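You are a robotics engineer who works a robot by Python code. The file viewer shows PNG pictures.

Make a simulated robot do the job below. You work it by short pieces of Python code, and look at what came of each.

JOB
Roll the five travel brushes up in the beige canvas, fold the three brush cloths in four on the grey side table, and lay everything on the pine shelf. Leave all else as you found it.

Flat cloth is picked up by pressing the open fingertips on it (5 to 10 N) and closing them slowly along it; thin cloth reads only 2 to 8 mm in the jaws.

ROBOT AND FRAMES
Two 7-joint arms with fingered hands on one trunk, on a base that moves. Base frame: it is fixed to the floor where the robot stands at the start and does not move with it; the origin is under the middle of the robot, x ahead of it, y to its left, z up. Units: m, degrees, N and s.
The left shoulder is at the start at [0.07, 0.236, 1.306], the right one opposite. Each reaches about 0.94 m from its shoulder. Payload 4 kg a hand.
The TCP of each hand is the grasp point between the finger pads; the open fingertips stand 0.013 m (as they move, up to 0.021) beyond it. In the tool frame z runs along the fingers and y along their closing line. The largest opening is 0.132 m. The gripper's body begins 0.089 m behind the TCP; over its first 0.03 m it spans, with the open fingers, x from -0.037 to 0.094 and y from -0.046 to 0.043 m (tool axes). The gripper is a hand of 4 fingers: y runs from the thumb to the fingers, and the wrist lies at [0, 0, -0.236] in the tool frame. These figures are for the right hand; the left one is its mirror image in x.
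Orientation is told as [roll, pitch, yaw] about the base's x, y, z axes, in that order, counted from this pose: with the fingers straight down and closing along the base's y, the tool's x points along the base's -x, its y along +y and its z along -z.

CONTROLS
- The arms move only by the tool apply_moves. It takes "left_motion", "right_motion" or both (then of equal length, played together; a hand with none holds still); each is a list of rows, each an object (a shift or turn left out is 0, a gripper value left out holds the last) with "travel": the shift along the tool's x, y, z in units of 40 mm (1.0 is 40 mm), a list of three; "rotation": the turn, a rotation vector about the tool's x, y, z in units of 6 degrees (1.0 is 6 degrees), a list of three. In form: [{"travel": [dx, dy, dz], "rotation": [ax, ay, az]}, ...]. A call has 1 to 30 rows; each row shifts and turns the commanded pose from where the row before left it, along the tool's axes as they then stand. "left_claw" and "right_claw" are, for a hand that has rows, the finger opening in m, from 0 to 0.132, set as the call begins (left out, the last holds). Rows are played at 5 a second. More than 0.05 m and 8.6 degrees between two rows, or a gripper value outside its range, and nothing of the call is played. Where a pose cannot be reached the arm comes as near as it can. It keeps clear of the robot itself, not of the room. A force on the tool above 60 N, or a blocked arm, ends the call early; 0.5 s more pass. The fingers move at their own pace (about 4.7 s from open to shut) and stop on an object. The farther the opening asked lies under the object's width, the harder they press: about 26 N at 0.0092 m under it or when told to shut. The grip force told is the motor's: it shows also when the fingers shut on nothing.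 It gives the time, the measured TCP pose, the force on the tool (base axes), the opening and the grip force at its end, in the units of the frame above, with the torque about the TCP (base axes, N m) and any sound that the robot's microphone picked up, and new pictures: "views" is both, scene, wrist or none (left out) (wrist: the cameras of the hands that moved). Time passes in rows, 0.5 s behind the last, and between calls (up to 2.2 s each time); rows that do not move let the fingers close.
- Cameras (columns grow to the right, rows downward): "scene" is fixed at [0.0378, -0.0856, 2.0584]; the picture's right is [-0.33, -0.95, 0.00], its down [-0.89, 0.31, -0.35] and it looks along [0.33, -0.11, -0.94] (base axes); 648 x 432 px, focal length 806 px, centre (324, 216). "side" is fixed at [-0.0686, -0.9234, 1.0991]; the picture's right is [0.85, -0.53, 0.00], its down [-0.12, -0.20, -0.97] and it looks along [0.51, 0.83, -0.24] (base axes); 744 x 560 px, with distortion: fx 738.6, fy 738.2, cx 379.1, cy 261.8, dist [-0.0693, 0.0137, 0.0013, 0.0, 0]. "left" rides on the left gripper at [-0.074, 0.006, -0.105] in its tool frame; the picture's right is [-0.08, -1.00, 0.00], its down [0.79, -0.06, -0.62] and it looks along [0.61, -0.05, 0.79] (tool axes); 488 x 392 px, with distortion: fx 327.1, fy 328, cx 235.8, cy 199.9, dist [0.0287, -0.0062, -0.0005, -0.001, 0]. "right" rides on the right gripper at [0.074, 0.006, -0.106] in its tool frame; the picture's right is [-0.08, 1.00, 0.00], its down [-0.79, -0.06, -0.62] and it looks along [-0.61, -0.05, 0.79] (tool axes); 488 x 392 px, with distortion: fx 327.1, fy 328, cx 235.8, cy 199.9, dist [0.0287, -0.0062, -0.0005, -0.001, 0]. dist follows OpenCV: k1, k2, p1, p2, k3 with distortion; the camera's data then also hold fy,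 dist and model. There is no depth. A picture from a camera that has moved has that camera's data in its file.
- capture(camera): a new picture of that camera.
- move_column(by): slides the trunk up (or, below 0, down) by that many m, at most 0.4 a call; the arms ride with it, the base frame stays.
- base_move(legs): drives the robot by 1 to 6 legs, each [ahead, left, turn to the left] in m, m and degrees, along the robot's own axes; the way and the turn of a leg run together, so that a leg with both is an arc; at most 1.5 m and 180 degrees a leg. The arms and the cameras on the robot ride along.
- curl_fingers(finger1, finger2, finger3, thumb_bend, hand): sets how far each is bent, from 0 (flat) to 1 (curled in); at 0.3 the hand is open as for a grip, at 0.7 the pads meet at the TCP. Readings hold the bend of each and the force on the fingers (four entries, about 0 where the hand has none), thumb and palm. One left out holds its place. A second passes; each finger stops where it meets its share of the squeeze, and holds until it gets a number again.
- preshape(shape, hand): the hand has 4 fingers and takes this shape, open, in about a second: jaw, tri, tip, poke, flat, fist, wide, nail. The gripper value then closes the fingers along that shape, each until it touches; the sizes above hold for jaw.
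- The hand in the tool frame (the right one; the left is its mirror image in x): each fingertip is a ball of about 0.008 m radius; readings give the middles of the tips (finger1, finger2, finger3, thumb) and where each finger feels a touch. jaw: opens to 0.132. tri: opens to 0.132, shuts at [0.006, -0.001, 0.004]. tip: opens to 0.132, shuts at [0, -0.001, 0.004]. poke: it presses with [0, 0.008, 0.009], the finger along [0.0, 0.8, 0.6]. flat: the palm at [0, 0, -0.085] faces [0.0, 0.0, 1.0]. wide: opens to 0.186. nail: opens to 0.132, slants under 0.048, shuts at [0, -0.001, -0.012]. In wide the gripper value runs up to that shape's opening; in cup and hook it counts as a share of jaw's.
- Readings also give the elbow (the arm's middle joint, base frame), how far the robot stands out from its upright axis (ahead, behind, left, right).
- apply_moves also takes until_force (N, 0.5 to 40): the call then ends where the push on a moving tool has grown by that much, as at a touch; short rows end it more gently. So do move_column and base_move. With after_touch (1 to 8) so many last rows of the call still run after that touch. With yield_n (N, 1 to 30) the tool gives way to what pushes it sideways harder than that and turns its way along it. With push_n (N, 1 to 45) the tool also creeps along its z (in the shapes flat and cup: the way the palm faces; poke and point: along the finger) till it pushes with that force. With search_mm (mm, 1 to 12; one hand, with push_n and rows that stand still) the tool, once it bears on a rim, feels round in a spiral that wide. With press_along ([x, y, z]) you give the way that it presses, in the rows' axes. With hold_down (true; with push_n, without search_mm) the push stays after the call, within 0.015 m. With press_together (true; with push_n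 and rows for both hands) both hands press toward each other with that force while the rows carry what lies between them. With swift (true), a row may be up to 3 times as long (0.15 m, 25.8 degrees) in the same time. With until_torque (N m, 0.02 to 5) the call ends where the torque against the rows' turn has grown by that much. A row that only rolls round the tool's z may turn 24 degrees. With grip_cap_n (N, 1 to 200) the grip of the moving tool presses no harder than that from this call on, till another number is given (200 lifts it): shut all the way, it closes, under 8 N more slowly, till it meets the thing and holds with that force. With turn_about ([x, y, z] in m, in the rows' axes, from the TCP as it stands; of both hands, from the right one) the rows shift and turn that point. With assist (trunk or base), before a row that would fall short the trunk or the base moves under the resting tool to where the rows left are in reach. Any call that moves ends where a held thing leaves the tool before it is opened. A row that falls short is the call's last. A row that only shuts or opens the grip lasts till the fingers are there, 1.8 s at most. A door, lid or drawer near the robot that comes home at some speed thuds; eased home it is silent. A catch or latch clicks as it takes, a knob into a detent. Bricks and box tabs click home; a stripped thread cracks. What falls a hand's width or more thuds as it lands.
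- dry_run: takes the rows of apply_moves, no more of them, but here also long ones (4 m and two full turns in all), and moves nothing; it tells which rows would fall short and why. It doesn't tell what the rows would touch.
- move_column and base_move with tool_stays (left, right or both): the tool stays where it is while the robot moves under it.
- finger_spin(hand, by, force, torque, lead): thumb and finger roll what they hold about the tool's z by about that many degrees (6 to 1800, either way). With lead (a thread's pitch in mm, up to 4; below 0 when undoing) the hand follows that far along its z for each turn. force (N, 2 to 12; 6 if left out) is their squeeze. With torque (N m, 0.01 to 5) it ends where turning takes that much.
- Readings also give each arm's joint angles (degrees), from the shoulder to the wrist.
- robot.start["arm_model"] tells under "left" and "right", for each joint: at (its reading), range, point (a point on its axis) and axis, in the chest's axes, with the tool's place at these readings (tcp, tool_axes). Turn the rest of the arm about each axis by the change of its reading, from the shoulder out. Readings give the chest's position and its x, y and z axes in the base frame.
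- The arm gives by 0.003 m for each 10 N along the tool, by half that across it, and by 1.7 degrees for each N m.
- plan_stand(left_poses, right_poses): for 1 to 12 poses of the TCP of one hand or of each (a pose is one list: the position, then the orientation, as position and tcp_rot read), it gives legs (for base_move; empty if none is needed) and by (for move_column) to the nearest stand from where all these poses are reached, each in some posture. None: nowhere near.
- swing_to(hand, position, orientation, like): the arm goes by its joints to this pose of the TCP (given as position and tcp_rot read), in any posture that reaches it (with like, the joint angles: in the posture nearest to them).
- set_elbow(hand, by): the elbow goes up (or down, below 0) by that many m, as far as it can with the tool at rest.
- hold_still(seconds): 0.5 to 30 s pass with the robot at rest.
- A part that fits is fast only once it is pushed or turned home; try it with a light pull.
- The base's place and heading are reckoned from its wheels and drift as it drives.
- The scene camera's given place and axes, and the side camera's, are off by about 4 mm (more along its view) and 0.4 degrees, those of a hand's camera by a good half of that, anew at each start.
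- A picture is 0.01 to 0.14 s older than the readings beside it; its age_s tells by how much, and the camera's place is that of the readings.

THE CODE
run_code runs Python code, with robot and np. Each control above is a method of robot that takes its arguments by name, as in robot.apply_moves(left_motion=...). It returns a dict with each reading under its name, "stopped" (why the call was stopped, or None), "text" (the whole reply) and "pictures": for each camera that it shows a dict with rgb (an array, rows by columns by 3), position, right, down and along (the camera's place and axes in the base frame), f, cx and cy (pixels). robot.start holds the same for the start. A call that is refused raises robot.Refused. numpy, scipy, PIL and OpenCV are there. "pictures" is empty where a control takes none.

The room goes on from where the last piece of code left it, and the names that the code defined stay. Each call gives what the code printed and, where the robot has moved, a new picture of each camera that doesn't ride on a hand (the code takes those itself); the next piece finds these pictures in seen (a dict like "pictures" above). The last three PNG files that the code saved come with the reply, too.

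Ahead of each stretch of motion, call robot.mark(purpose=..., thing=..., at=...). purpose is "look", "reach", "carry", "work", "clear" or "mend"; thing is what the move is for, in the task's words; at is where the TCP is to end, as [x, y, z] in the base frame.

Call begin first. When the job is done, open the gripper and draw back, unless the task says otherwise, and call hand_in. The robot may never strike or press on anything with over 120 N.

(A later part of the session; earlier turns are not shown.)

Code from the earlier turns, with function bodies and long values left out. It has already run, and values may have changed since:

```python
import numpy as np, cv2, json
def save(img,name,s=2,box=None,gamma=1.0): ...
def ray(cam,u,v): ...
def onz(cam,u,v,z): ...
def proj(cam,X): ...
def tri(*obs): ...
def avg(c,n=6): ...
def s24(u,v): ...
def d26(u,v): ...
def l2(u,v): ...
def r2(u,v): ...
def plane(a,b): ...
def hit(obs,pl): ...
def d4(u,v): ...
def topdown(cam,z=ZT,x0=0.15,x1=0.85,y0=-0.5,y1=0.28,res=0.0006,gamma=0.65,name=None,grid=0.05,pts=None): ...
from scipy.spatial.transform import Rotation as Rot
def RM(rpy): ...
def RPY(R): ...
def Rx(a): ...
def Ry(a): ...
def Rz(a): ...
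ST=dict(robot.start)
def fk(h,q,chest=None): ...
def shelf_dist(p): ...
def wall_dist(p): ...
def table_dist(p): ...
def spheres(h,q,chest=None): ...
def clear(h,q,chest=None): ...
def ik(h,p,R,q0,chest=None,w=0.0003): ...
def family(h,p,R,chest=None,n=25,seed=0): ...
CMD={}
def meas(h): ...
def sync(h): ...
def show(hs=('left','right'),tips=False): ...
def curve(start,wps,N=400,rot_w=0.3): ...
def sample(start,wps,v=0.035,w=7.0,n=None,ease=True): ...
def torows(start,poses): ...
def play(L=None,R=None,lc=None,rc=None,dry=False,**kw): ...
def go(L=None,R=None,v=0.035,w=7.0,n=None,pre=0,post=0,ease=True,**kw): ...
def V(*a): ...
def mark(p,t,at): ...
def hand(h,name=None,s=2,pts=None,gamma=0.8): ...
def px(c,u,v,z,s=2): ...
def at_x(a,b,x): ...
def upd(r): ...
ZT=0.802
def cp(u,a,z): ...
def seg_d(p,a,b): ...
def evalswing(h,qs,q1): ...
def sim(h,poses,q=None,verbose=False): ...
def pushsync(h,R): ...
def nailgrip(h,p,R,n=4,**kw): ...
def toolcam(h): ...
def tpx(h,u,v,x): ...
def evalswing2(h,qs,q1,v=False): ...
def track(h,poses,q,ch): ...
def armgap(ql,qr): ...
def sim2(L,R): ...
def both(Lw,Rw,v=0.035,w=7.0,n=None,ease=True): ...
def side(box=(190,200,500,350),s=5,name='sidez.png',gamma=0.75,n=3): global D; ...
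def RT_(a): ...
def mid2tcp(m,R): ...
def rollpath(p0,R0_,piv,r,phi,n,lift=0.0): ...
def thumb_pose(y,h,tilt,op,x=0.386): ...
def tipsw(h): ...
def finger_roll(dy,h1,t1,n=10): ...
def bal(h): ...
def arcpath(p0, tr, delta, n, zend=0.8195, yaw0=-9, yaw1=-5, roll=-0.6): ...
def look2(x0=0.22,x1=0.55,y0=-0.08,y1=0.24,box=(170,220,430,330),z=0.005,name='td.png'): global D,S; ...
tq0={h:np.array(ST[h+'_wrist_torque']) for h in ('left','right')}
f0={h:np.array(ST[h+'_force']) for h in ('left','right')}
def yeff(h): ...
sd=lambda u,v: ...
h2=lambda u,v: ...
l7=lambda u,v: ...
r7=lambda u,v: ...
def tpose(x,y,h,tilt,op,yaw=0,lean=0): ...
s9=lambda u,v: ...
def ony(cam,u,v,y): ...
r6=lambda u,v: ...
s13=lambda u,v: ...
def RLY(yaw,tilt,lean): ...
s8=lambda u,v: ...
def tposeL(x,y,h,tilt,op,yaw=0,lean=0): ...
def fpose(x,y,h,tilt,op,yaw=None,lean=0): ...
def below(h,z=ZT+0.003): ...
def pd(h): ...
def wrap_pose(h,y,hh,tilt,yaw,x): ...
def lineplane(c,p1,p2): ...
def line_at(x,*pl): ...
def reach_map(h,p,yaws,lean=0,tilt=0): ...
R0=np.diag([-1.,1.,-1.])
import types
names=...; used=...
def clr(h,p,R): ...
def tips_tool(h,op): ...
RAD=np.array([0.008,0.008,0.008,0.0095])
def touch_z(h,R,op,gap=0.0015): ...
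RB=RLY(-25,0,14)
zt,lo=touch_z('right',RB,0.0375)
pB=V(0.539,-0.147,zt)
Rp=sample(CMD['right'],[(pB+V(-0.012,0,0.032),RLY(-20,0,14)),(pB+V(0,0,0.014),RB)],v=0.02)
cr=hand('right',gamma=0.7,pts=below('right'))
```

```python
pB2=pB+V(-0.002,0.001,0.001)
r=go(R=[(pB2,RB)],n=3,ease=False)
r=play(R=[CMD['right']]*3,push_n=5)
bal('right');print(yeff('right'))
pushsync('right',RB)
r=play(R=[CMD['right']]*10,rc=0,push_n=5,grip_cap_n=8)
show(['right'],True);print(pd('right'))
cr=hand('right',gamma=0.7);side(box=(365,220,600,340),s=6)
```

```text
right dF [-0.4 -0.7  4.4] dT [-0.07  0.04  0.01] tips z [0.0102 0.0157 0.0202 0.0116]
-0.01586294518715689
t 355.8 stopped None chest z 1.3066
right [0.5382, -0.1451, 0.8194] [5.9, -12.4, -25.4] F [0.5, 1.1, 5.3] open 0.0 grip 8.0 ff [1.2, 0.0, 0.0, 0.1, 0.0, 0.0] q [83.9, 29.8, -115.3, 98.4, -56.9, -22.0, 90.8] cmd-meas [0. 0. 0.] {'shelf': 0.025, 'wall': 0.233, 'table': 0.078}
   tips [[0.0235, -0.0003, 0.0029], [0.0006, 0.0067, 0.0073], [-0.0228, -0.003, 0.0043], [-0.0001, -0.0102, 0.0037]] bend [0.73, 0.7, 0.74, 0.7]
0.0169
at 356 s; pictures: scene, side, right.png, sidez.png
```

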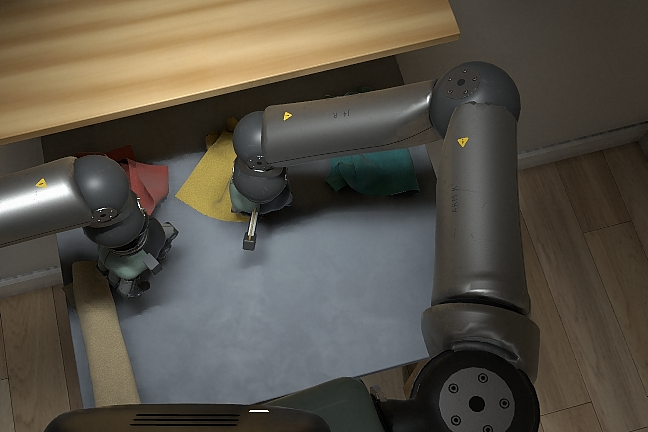

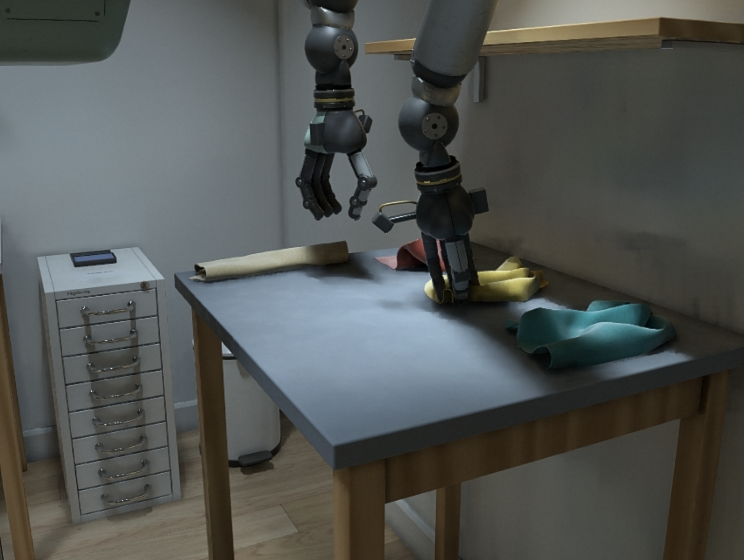

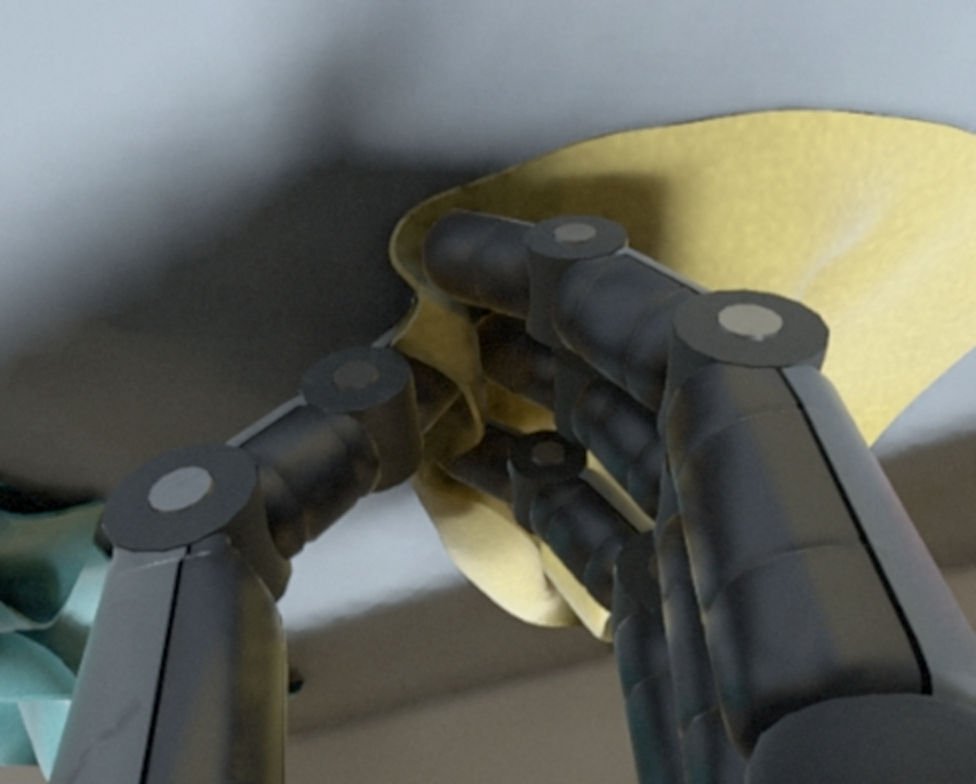

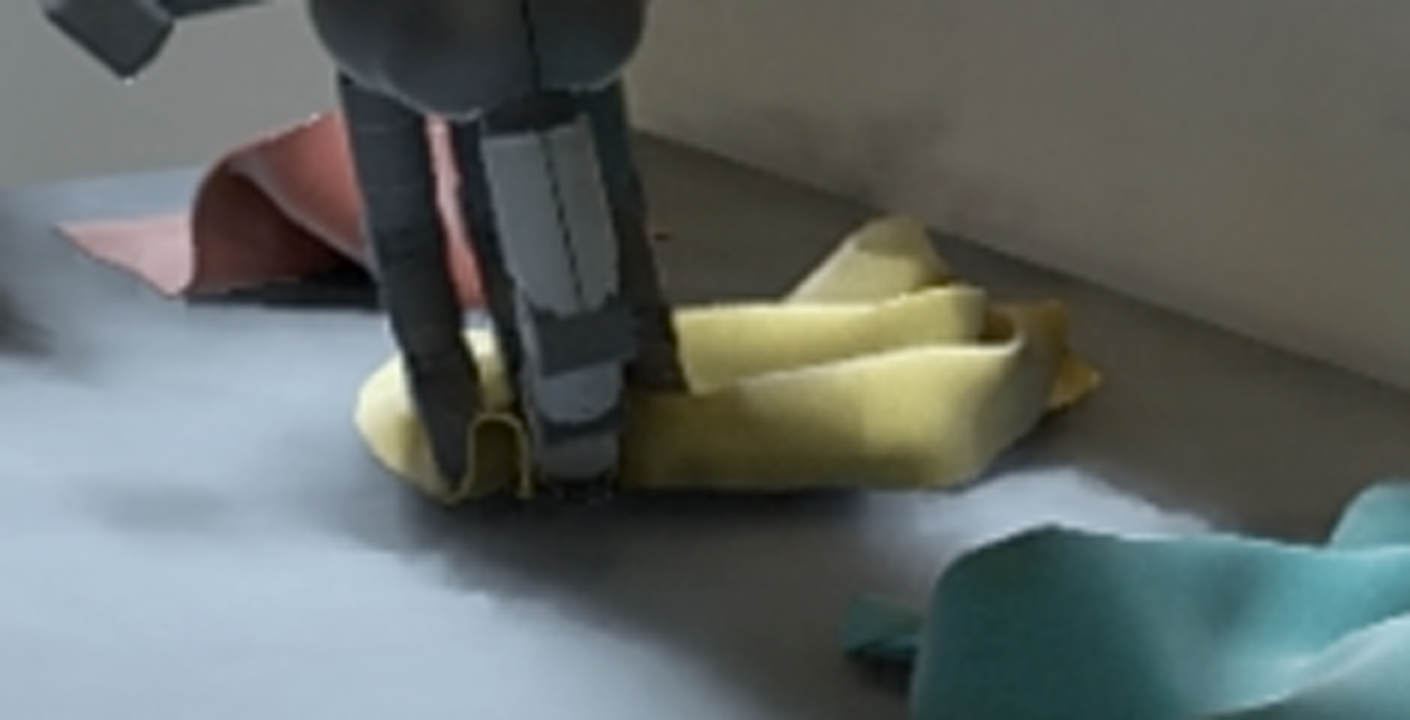

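```python
sync('right');p=CMD['right'][0]
W=[(p+V(-0.012,0,0.012),RLY(-25,0,14)),(V(0.45,-0.15,0.88),RLY(-25,0,10)),(V(0.385,-0.145,0.98),RLY(-25,0,3)),(V(0.37,-0.14,1.07),RLY(-25,0,0))]
Rp=sample(CMD['right'],W,v=0.025);print(len(Rp))
Lp=sample(CMD['left'],[(V(0.38,0.07,0.915),RLY(20,-12,2))],n=len(Rp))
sim2(Lp,Rp)
r=play(Lp,Rp,dry=True)
if 'every row' in r['text']:
    mark('work','shake out the yellow cloth',W[-1][0])
    r=play(Lp+[Lp[-1]]*2,Rp+[Rp[-1]]*2,grip_cap_n=9)
    show();print(pd('right'));cl=hand('left',gamma=0.7);cr=hand('right',gamma=0.8);side(box=(220,100,460,340),s=4)
```

```text
15
gap 0.101 shelf 0.027 table 0.084 err 0.0 [  91.   33. -110.  129.  -63.  -18.  -68.] [112.  38. -98. 136. -82.  16. 123.]
every row is in reach
left fingertips at the last pose, as now bent (base frame): [[0.394, 0.098, 0.905], [0.372, 0.091, 0.904], [0.351, 0.083, 0.903], [0.389, 0.046, 0.917]]
right fingertips at the last pose, as now bent (base frame): [[0.348, -0.13, 1.064], [0.372, -0.134, 1.06], [0.388, -0.153, 1.063], [0.365, -0.149, 1.063]]
t 359.5 stopped None chest z 1.3049
left [0.3801, 0.0706, 0.9144] [-12.7, -1.8, 19.9] F [-0.5, 0.1, -0.6] open 0.033 grip 0.0 ff [0.0, 0.0, 0.1, 0.0, 0.1, 0.1] q [92.0, 33.0, -110.7, 130.2, -62.5, -18.0, -67.8] cmd-meas [-0.1 -0.6  0.6] {'shelf': 0.166, 'wall': 0.352, 'table': 0.173}
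right [0.3686, -0.1391, 1.068] [0.1, -0.2, -24.9] F [0.1, 0.1, -0.2] open 0.0 grip 3.8 ff [0.1, 0.0, 0.0, 0.1, 0.0, 0.0] q [124.1, 35.2, -111.2, 137.2, -69.4, 17.9, 125.0] cmd-meas [ 1.4 -0.9  2. ] {'shelf': 0.146, 'wall': 0.378, 'table': 0.33}
0.0169
at 361 s; pictures: scene, side, left.png, right.png, sidez.png
```

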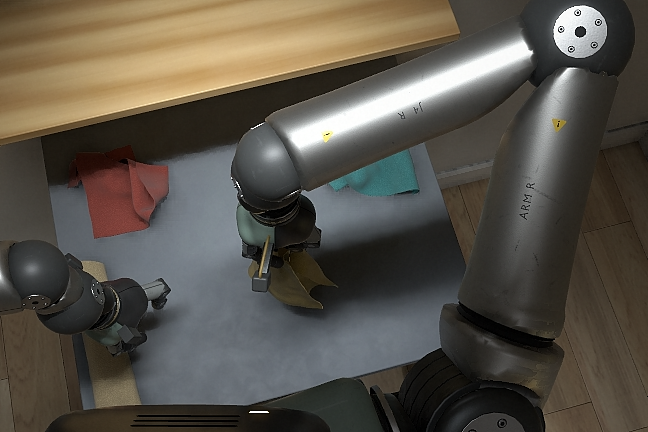

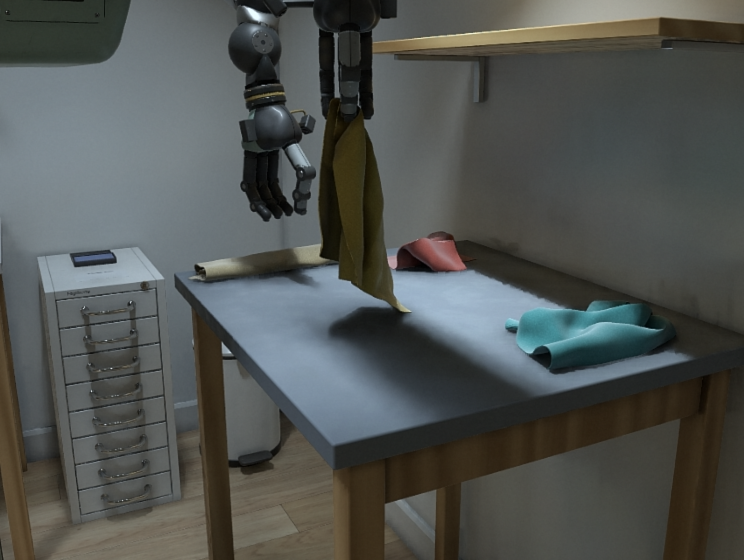

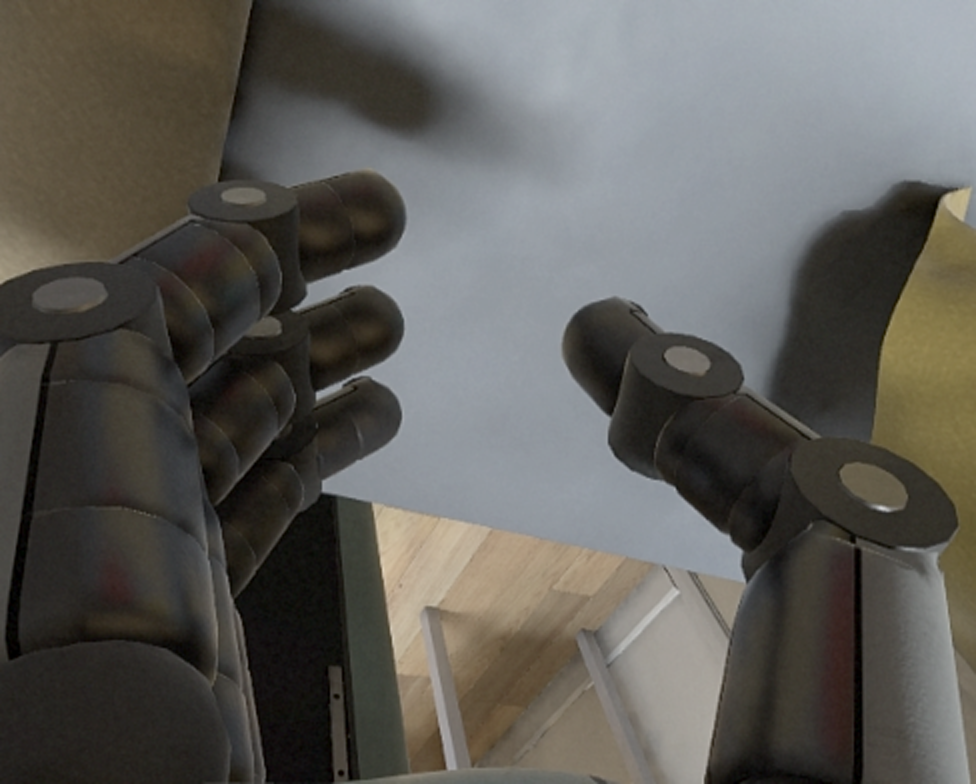

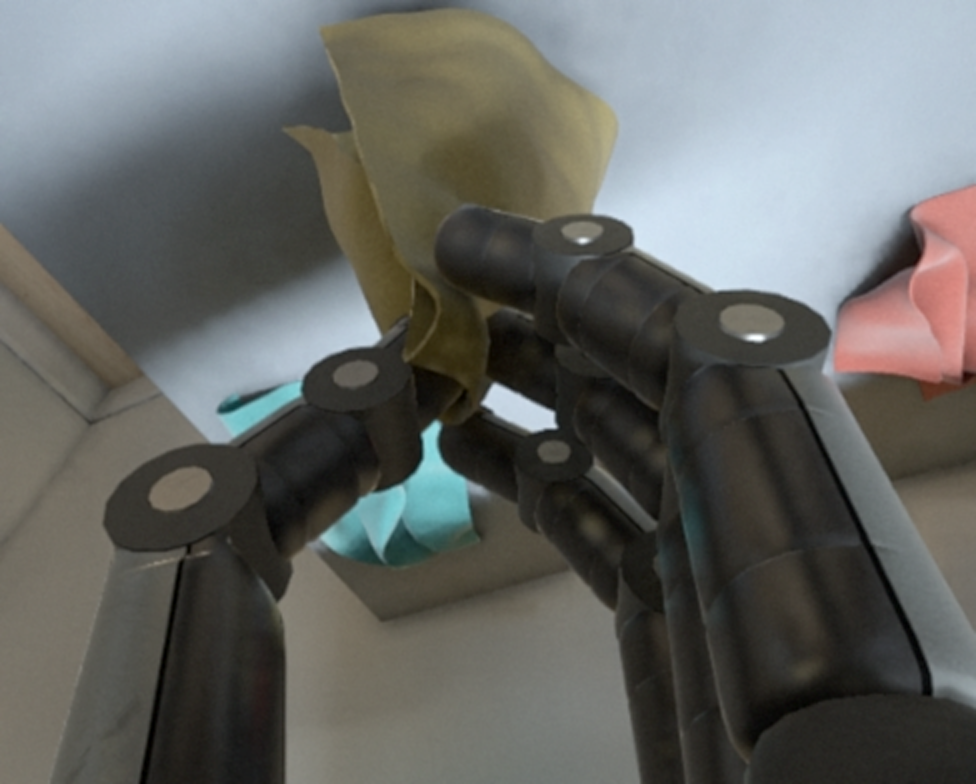

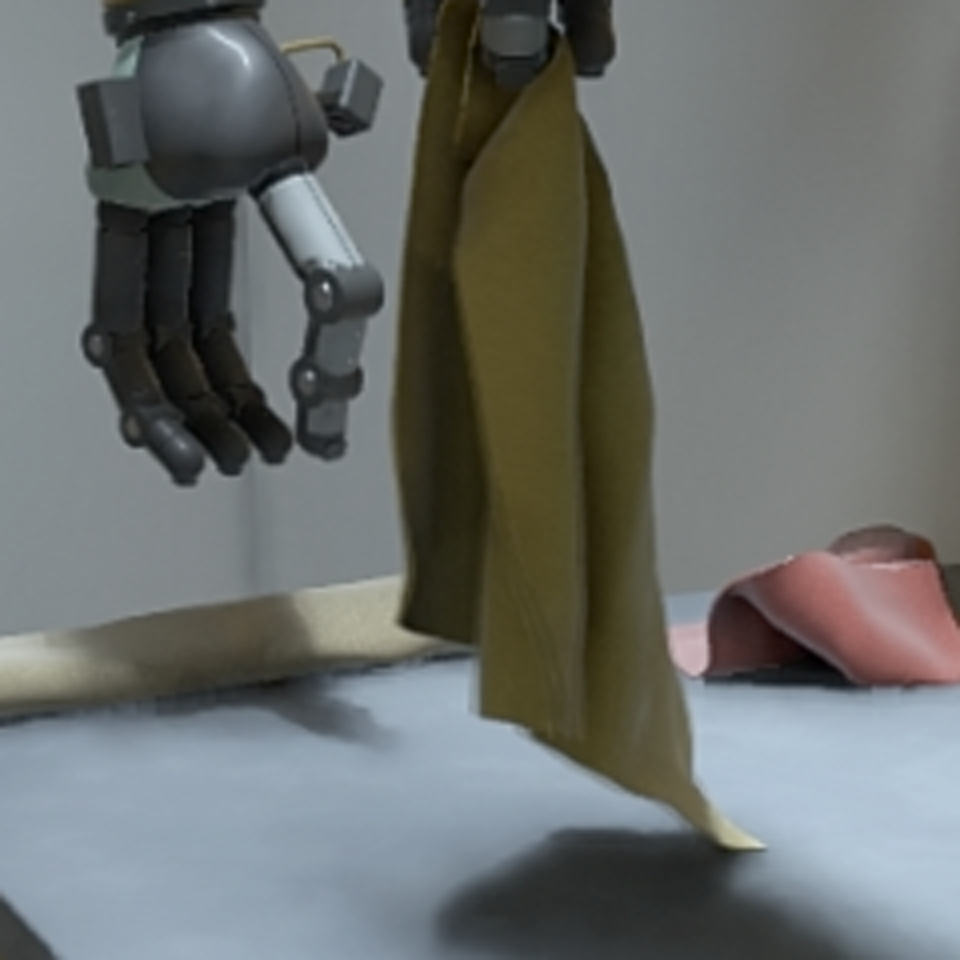

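```python
S=avg('scene',6);D=avg('side',6);cr=avg('right',4)
save(S['rgb'],'sz.png',9,box=(240,225,350,325),gamma=0.5)
save(D['rgb'],'sidez.png',5,box=(295,90,425,325),gamma=0.45)
save(cr['rgb'],'rz.png',4,box=(120,0,330,230),gamma=0.6)
s4=lambda u,v:(220+(u+.5)/4-.5,100+(v+.5)/4-.5)
for a_ in ((322,30),(285,128)):
    for b_ in ((400,625),(482,715),(765,848)):
        print(a_,b_,tri((cr,*h2(*a_)),(D,*s4(*b_))))
```

```text
(322, 30) (400, 625) (array([ 0.3145, -0.1715,  0.9018]), [0.0004, 0.0004])
(322, 30) (482, 715) (array([ 0.3243, -0.1831,  0.8741]), [0.0101, 0.0101])
(322, 30) (765, 848) (array([ 0.3578, -0.2158,  0.8303]), [0.0478, 0.0478])
(285, 128) (400, 625) (array([ 0.3194, -0.1947,  0.9101]), [0.0149, 0.0149])
(285, 128) (482, 715) (array([ 0.3297, -0.2085,  0.8829]), [0.0072, 0.0072])
(285, 128) (765, 848) (array([ 0.3646, -0.2444,  0.8372]), [0.0264, 0.0264])
at 363 s; pictures: sz.png, sidez.png, rz.png
```

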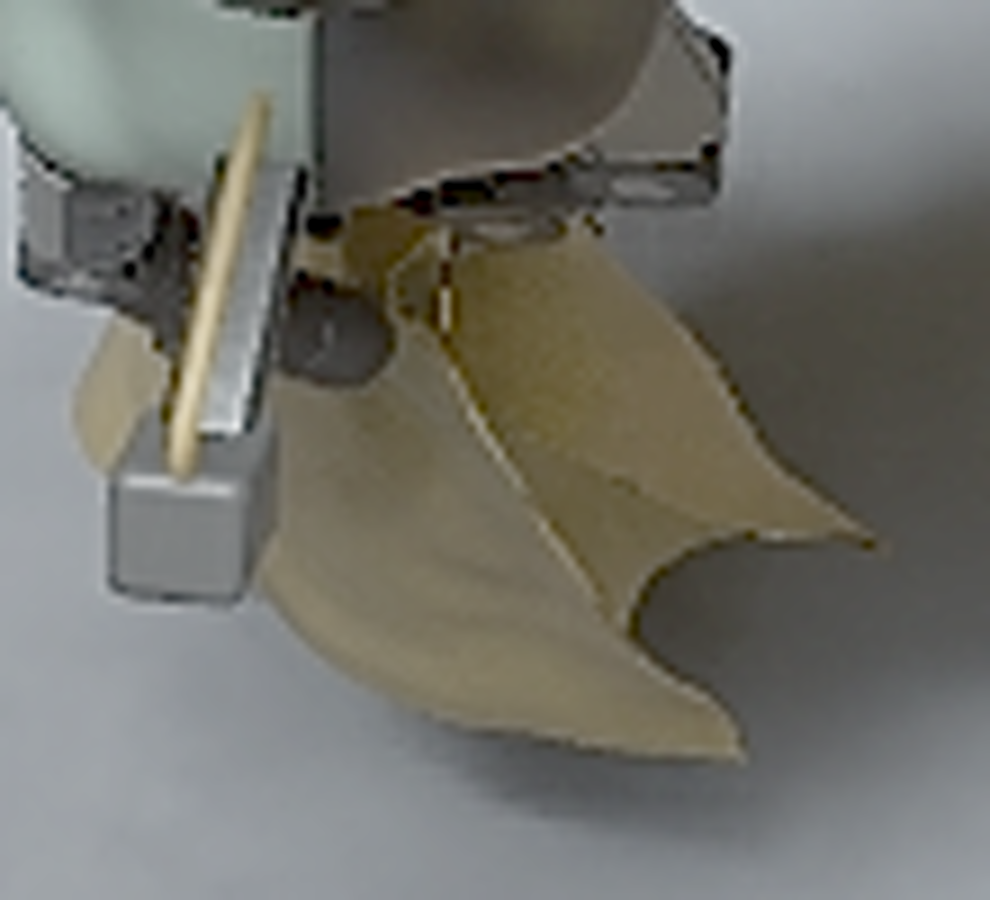

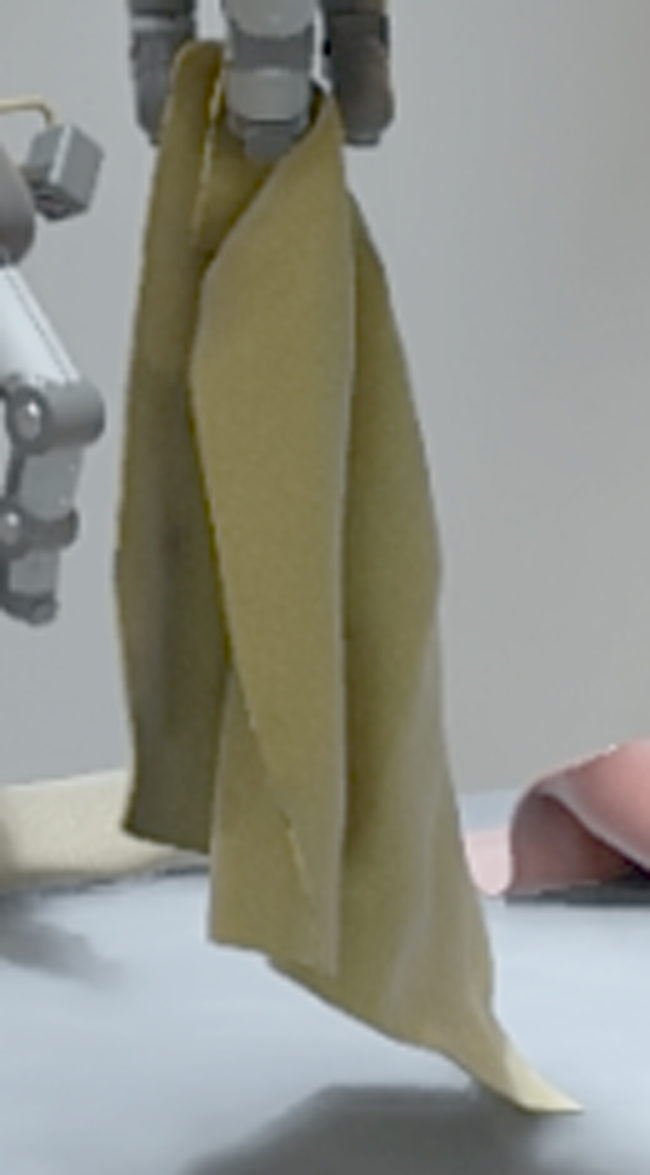

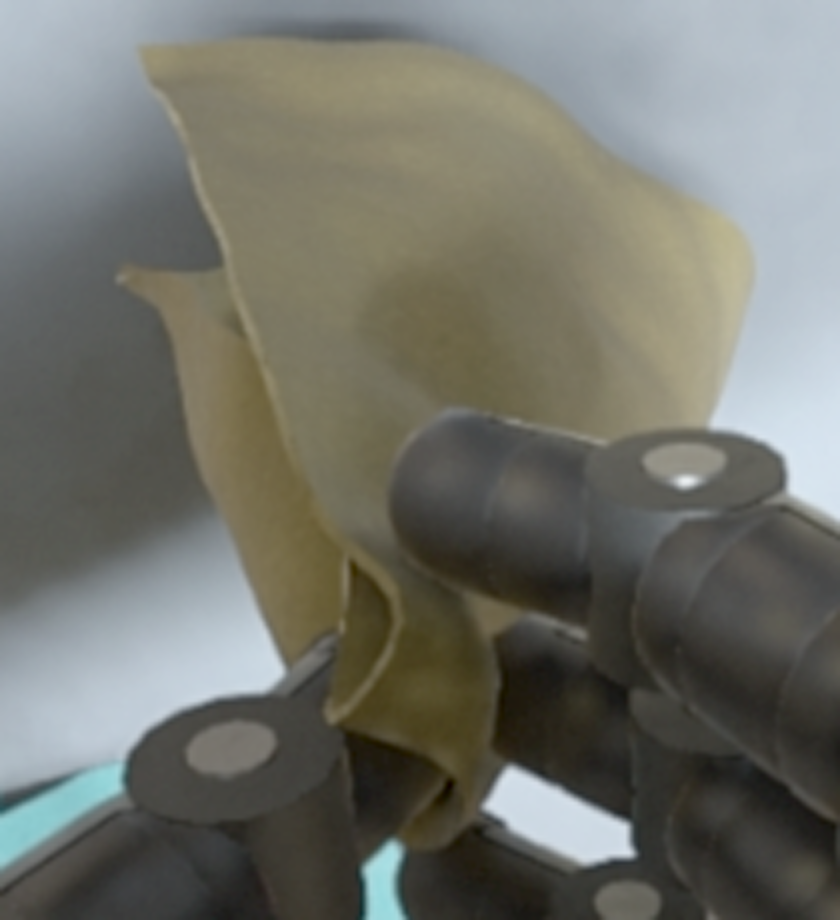

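```python
def Rside(phi,beta,roll=90):
    # hand points along azimuth phi, pitched beta below horizontal
    return Rz(phi+90)@Rx(-(90-beta))@Rz(roll)@R0
def ikpath(h,poses,q=None):
    q=np.array(ST[h+'_joint angles'],float) if q is None else q;em=0
    for p,R in poses:
        q,e=ik(h,p,R,q);em=max(em,e)
    return q,round(em,3)
for P_ in (V(0.40,-0.05,0.92),V(0.42,0.03,0.92)):
  for beta in (25,40):
    for roll in (90,-90):
        for phi in (-90,-60,-40,-20,0):
            path=sample(CMD['left'],[(P_,Rside(phi,beta,roll))],n=14,ease=False)
            q,e=ikpath('left',path);_,_,pts=fk('left',q)
            print(P_,beta,roll,phi,e,q.round(0),'wrist',pts[5].round(2),'elbow',pts[3].round(2))
```

```text
[ 0.4  -0.05  0.92] 25 90 -90 0.0 [ 58.  47. -97. 113. -16.   9. -41.] wrist [0.4  0.16 1.02] elbow [0.29 0.47 1.16]
[ 0.4  -0.05  0.92] 25 90 -60 0.0 [  46.   48. -102.  126.   13.  -25.  -45.] wrist [0.29 0.14 1.02] elbow [0.25 0.48 1.12]
[ 0.4  -0.05  0.92] 25 90 -40 0.0 [  32.   38. -103.  128.   48.  -42.  -68.] wrist [0.24 0.09 1.02] elbow [0.22 0.43 1.05]
[ 0.4  -0.05  0.92] 25 90 -20 0.0 [  15.   19.  -96.  121.   82.  -40. -100.] wrist [0.2  0.02 1.02] elbow [0.16 0.32 0.98]
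[ 0.4  -0.05  0.92] 25 90 0 0.0 [  -9.   -1.  -75.  112.   82.  -20. -114.] wrist [ 0.19 -0.05  1.02] elbow [0.02 0.2  0.96]
[ 0.4  -0.05  0.92] 25 -90 -90 0.889 [ 105.   19. -145.  116.   10.   -0. -170.] wrist [0.42 0.1  1.09] elbow [0.4  0.33 1.37]
[ 0.4  -0.05  0.92] 25 -90 -60 0.584 [  99.   17. -145.  129.   15.  -44. -170.] wrist [0.31 0.09 1.08] elbow [0.41 0.32 1.33]
[ 0.4  -0.05  0.92] 25 -90 -40 0.02 [  89.  -14. -145.  125.  -79.  -95.  -54.] wrist [0.24 0.09 1.02] elbow [0.4  0.14 1.27]
[ 0.4  -0.05  0.92] 25 -90 -20 0.457 [  96.  -21. -140.  124.  -82.  -72.  -39.] wrist [0.25 0.04 1.05] elbow [0.39 0.09 1.31]
[ 0.4  -0.05  0.92] 25 -90 0 0.771 [  99.  -21. -131.  120.  -82.  -51.  -33.] wrist [ 0.26 -0.01  1.08] elbow [0.39 0.09 1.34]
[ 0.4  -0.05  0.92] 40 90 -90 0.0 [ 67.  43. -98. 117. -30.  -4. -31.] wrist [0.4  0.13 1.07] elbow [0.32 0.45 1.19]
[ 0.4  -0.05  0.92] 40 90 -60 0.0 [  59.   44. -100.  129.  -14.  -40.  -19.] wrist [0.31 0.11 1.07] elbow [0.3  0.45 1.16]
[ 0.4  -0.05  0.92] 40 90 -40 0.0 [  56.   36. -109.  132.   13.  -65.  -25.] wrist [0.26 0.07 1.07] elbow [0.31 0.42 1.13]
[ 0.4  -0.05  0.92] 40 90 -20 0.0 [  67.   20. -119.  129.    6.  -89.    8.] wrist [0.23 0.01 1.07] elbow [0.37 0.33 1.16]
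[ 0.4  -0.05  0.92] 40 90 0 0.0 [  45.   14.  -95.  121.  -20. -109.   25.] wrist [ 0.22 -0.05  1.07] elbow [0.31 0.29 1.06]
[ 0.4  -0.05  0.92] 40 -90 -90 0.535 [ 110.   13. -145.  120.    2.   -6. -170.] wrist [0.4  0.08 1.11] elbow [0.4 0.3 1.4]
[ 0.4  -0.05  0.92] 40 -90 -60 0.129 [ 100.   18. -145.  130.    9.  -41. -170.] wrist [0.31 0.09 1.08] elbow [0.4  0.33 1.34]
[ 0.4  -0.05  0.92] 40 -90 -40 0.0 [  98.    8. -145.  132.    6.  -67. -148.] wrist [0.26 0.07 1.07] elbow [0.42 0.27 1.33]
[ 0.4  -0.05  0.92] 40 -90 -20 0.086 [  99.  -21. -132.  125.  -82.  -58.  -41.] wrist [0.24 0.02 1.08] elbow [0.39 0.09 1.33]
[ 0.4  -0.05  0.92] 40 -90 0 0.356 [ 101.  -21. -126.  120.  -82.  -41.  -34.] wrist [ 0.26 -0.03  1.1 ] elbow [0.38 0.09 1.35]
[0.42 0.03 0.92] 25 90 -90 0.0 [ 61.  57. -98. 111. -17.  20. -44.] wrist [0.42 0.24 1.02] elbow [0.26 0.51 1.19]
[0.42 0.03 0.92] 25 90 -60 0.0 [  51.   61. -104.  126.   11.  -13.  -41.] wrist [0.31 0.22 1.02] elbow [0.22 0.53 1.17]
[0.42 0.03 0.92] 25 90 -40 0.0 [  39.   53. -106.  131.   39.  -34.  -55.] wrist [0.26 0.17 1.02] elbow [0.21 0.5  1.12]
[0.42 0.03 0.92] 25 90 -20 0.0 [  23.   35. -100.  129.   77.  -42.  -87.] wrist [0.22 0.1  1.02] elbow [0.18 0.41 1.02]
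[0.42 0.03 0.92] 25 90 0 0.0 [  -5.   12.  -73.  122.   82.  -27. -111.] wrist [0.21 0.03 1.02] elbow [0.05 0.28 0.96]
[0.42 0.03 0.92] 25 -90 -90 1.133 [ 106.   31. -145.  114.    5.   12. -170.] wrist [0.45 0.17 1.1 ] elbow [0.37 0.4  1.36]
[0.42 0.03 0.92] 25 -90 -60 0.781 [ 103.   33. -145.  131.    5.  -33. -170.] wrist [0.34 0.15 1.1 ] elbow [0.37 0.41 1.35]
[0.42 0.03 0.92] 25 -90 -40 0.598 [  95.   27. -145.  135.   15.  -61. -170.] wrist [0.29 0.12 1.09] elbow [0.39 0.38 1.31]
[0.42 0.03 0.92] 25 -90 -20 0.253 [  74.   16. -127.  129.  -66. -102.  -90.] wrist [0.22 0.1  1.02] elbow [0.39 0.31 1.2 ]
[0.42 0.03 0.92] 25 -90 0 0.643 [ 103.  -21. -141.  127.  -82.  -52.  -22.] wrist [0.27 0.05 1.07] elbow [0.38 0.09 1.35]
[0.42 0.03 0.92] 40 90 -90 0.0 [  70.   54. -100.  117.  -30.    6.  -36.] wrist [0.42 0.21 1.07] elbow [0.28 0.5  1.22]
[0.42 0.03 0.92] 40 90 -60 0.0 [  63.   57. -103.  131.  -12.  -27.  -23.] wrist [0.33 0.19 1.07] elbow [0.26 0.51 1.2 ]
[0.42 0.03 0.92] 40 90 -40 0.0 [  55.   52. -104.  135.    6.  -53.  -25.] wrist [0.28 0.15 1.07] elbow [0.26 0.49 1.16]
[0.42 0.03 0.92] 40 90 -20 0.0 [  24.   30.  -92.  133.   82.  -65. -100.] wrist [0.25 0.09 1.07] elbow [0.2  0.39 1.02]
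[0.42 0.03 0.92] 40 90 0 0.0 [  72.   20. -128.  130.   27. -102.    9.] wrist [0.24 0.03 1.07] elbow [0.38 0.33 1.18]
[0.42 0.03 0.92] 40 -90 -90 0.815 [ 113.   24. -145.  122.   -7.   -2. -170.] wrist [0.41 0.13 1.13] elbow [0.38 0.36 1.41]
[0.42 0.03 0.92] 40 -90 -60 0.344 [ 105.   32. -145.  132.   -1.  -32. -170.] wrist [0.34 0.15 1.1 ] elbow [0.37 0.41 1.36]
[0.42 0.03 0.92] 40 -90 -40 0.127 [  96.   31. -145.  135.   11.  -56. -170.] wrist [0.29 0.14 1.08] elbow [0.38 0.4  1.31]
[0.42 0.03 0.92] 40 -90 -20 0.006 [ 101.  -21. -145.  132.  -82.  -65.  -29.] wrist [0.25 0.09 1.07] elbow [0.39 0.1  1.34]
[0.42 0.03 0.92] 40 -90 0 0.195 [ 104.  -21. -136.  128.  -82.  -45.  -23.] wrist [0.26 0.04 1.09] elbow [0.38 0.09 1.36]
at 363 s; pictures: none, as the robot has not moved
```

```python
RA=Rside(-35,28)
Rw=[(V(0.44,-0.085,1.09),RLY(-78,0,0))]
gA=V(0.395,-0.055,0.94)
Lw=[(V(0.35,0.04,0.955),Rot.from_matrix(np.array([CMD['left'][1],RA])).mean().as_matrix()),(gA-RA[:,2]*0.075,RA)]
Lp,Rp=both(Lw,Rw,v=0.03,w=7.5);print(len(Lp));sim2(Lp,Rp)
r=play(Lp,Rp,dry=True)
```

```text
19
gap 0.154 shelf 0.079 table 0.119 err 0.209 [ -57.  -21.  -17.  142.  -26.  -38. -118.] [ 121.   25. -109.  118.  -73.   22.  169.]
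left hand would fall short: row 10, 12, 13, 14, 15, 17 (row 10: joint 4 at its end (1 is at the shoulder); short by 0.005 m and 6.0 degrees; the last pose is in reach with the trunk moved by 0.05 m; with assist the robot looks for a place from which the rows are in reach)
left fingertips at the last pose, as now bent (base frame): [[0.322, -0.032, 0.952], [0.33, -0.039, 0.972], [0.339, -0.045, 0.993], [0.358, 0.003, 0.973]]
right fingertips at the last pose, as now bent (base frame): [[0.436, -0.062, 1.083], [0.446, -0.084, 1.08], [0.442, -0.108, 1.083], [0.429, -0.087, 1.083]]
at 363 s; pictures: scene, side
```

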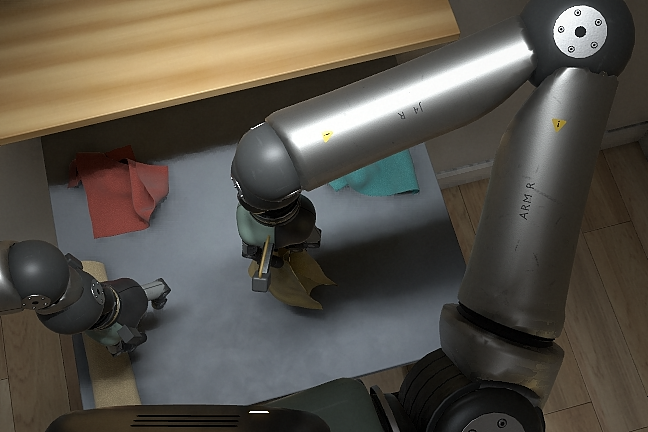

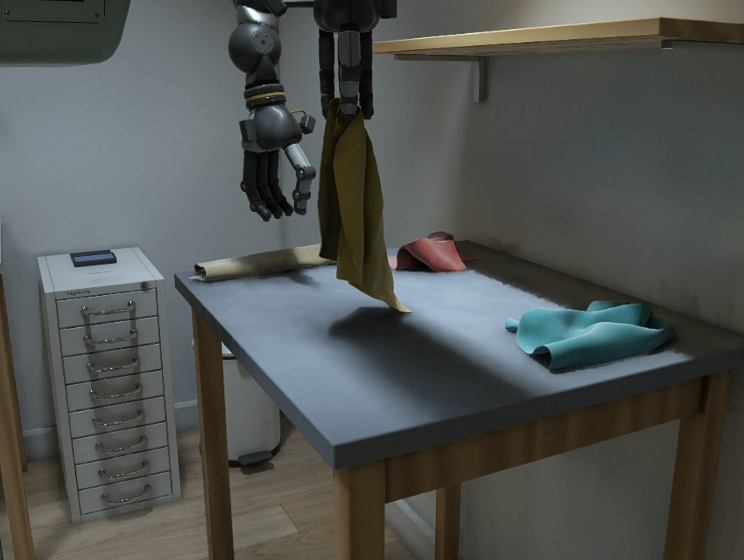

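```python
RA=Rside(-40,28)
Rw=[(V(0.465,-0.10,1.085),RLY(-76,0,0))]
gA=V(0.42,-0.07,0.935)
Lw=[(V(0.40,0.02,0.925),Rot.from_matrix(np.array([CMD['left'][1],RA])).mean().as_matrix()),(gA-RA[:,2]*0.065,RA)]
Lp,Rp=both(Lw,Rw,v=0.03,w=7.5);print(len(Lp));sim2(Lp,Rp)
r=play(Lp,Rp,dry=True)
if 'every row' in r['text']:
    Rp=sample(CMD['right'],Rw,n=12);Rp+=[Rp[-1]]*(len(Lp)-12)
    mark('reach','second corner of the yellow cloth',gA)
    r=play(Lp,Rp,lc=0.046)
    show();cl=hand('left',gamma=0.6);cr=hand('right',gamma=0.7);side(box=(240,70,480,310),s=4,gamma=0.55)
```

```text
19
gap 0.154 shelf 0.053 table 0.121 err 0.0 [  31.   40. -102.  139.   54.  -50.  -79.] [ 120.   26. -111.  114.  -73.   22.  162.]
every row is in reach
left fingertips at the last pose, as now bent (base frame): [[0.356, -0.046, 0.942], [0.364, -0.054, 0.963], [0.372, -0.061, 0.983], [0.394, -0.014, 0.964]]
right fingertips at the last pose, as now bent (base frame): [[0.461, -0.077, 1.079], [0.471, -0.099, 1.076], [0.468, -0.123, 1.079], [0.454, -0.103, 1.079]]
t 367.7 stopped None chest z 1.3048
left [0.3757, -0.0332, 0.9654] [0.8, 62.1, 140.8] F [0.1, 0.8, -1.4] open 0.0462 grip 0.1 ff [0.1, 0.1, 0.0, 0.0, 0.0, 0.0] q [30.1, 39.9, -101.4, 139.3, 53.9, -49.4, -79.4] cmd-meas [0.3 0.1 0.1] {'shelf': 0.252, 'wall': 0.456, 'table': 0.127}
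right [0.4637, -0.1004, 1.0826] [0.2, -0.4, -76.2] F [0.2, 0.0, -0.3] open 0.0 grip 3.6 ff [0.0, 0.1, 0.1, 0.1, 0.0, 0.0] q [120.1, 26.1, -110.3, 114.7, -73.2, 21.3, 163.2] cmd-meas [1.3 0.4 2.4] {'shelf': 0.058, 'wall': 0.285, 'table': 0.345}
at 369 s; pictures: scene, side, left.png, right.png, sidez.png
```

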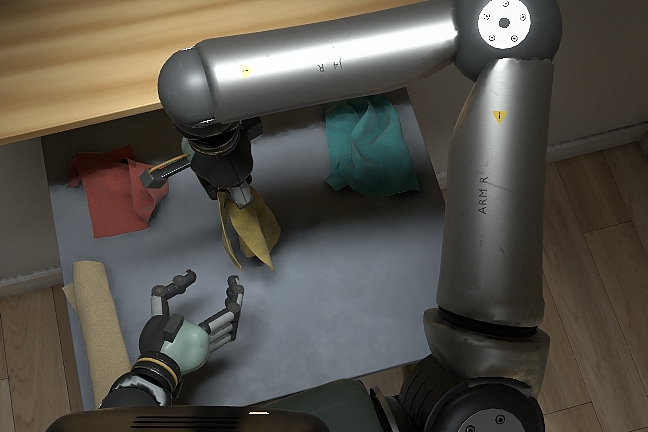

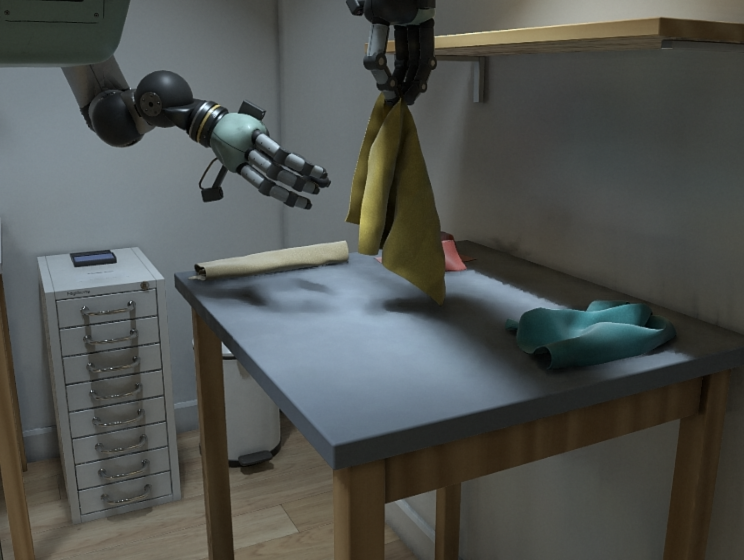

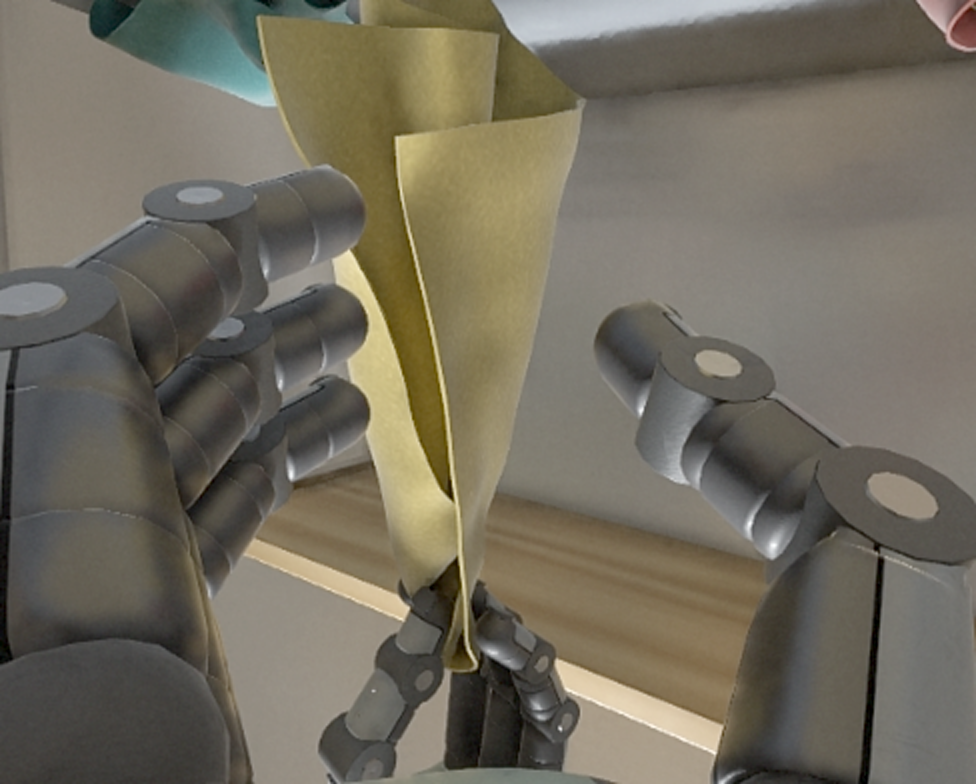

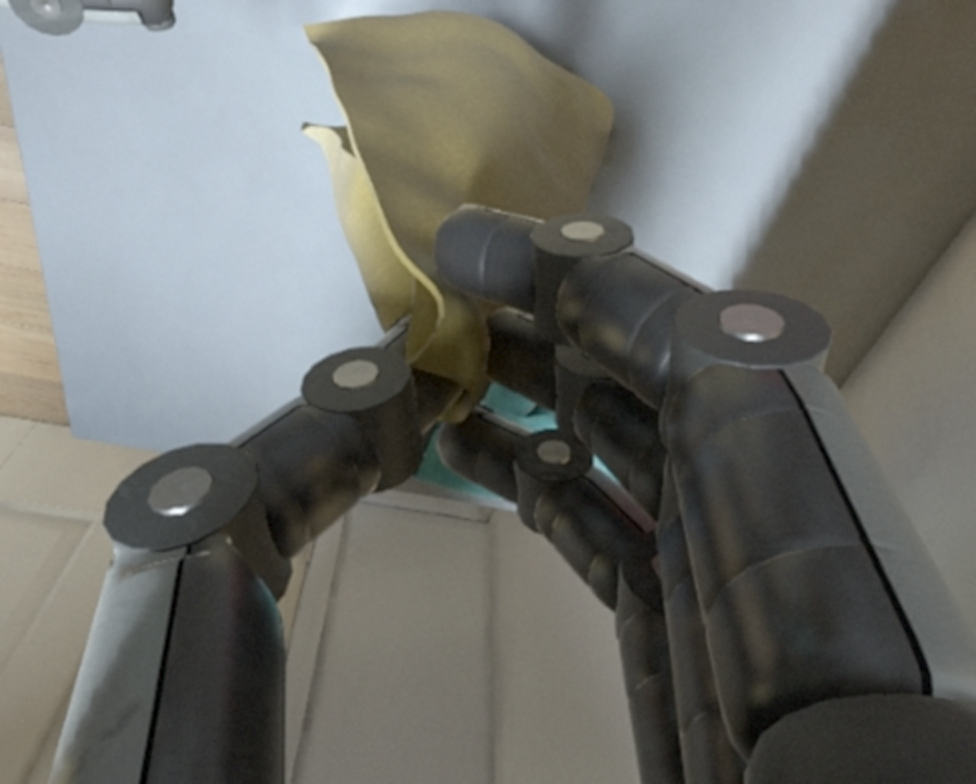

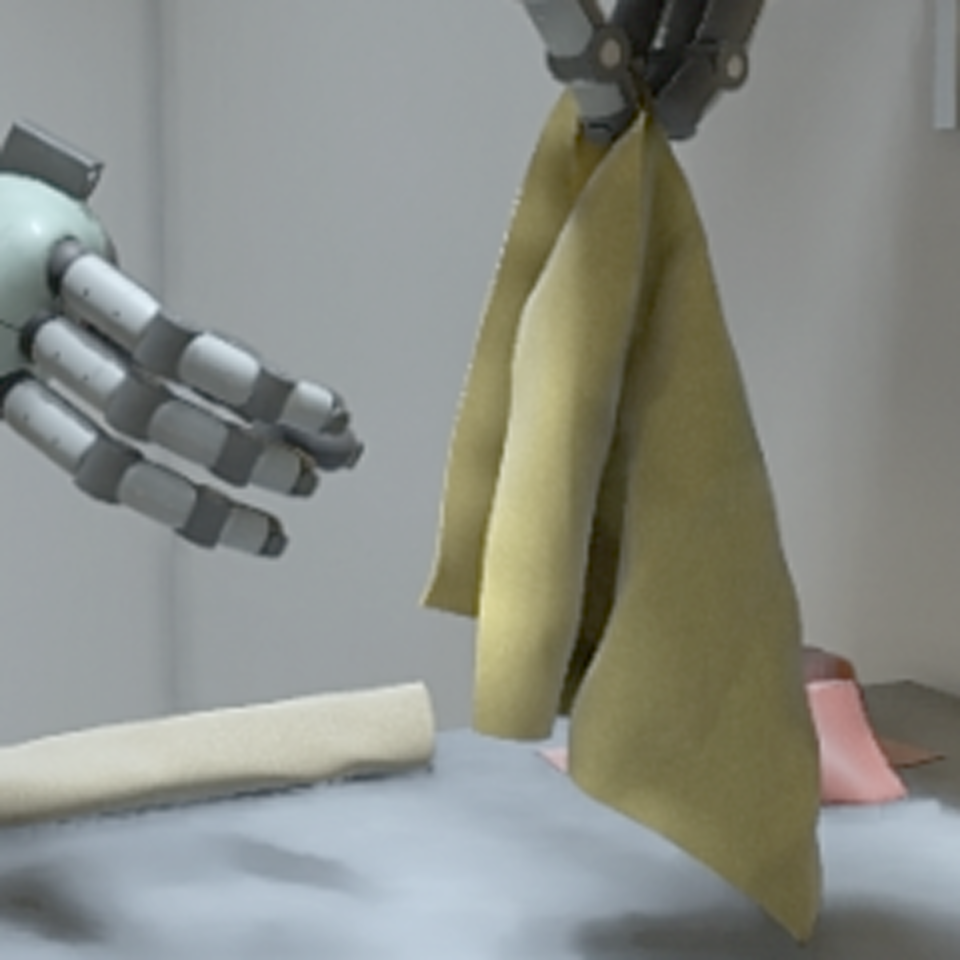

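```python
s4=lambda u,v:(240+(u+.5)/4-.5,70+(v+.5)/4-.5)
cl=hand('left',gamma=0.6);cr=hand('right',gamma=0.7);side(box=(240,70,480,310),s=4,gamma=0.55)
print('A',tri((cl,*h2(396,137)),(cr,*h2(305,27)),(D,*s4(421,603))),tri((cl,*h2(396,137)),(D,*s4(421,603))),tri((cl,*h2(396,137)),(cr,*h2(305,27))))
print('spine',tri((cl,*h2(582,105)),(cr,*h2(608,110))))
print('C',tri((cl,*h2(258,17)),(cr,*h2(303,127))),tri((cl,*h2(258,17)),(D,*s4(477,733))))
print(tipsw('left')+[0,0,ZT])
```

```text
A (array([ 0.399 , -0.0795,  0.918 ]), [0.0034, 0.0005, 0.0035]) (array([ 0.3991, -0.0802,  0.9181]), [0.0035, 0.0035]) (array([ 0.398 , -0.0799,  0.9148]), [0.0002, 0.0002])
spine (array([ 0.5246, -0.0992,  0.8747]), [0.0013, 0.0013])
C (array([ 0.3904, -0.126 ,  0.8825]), [0.001, 0.001]) (array([ 0.392 , -0.1282,  0.8849]), [0.0029, 0.0029])
[[ 0.3508 -0.0535  0.9428]
 [ 0.3593 -0.0601  0.9633]
 [ 0.3677 -0.0668  0.9834]
 [ 0.3988 -0.0097  0.964 ]]
at 369 s; pictures: left.png, right.png, sidez.png
```

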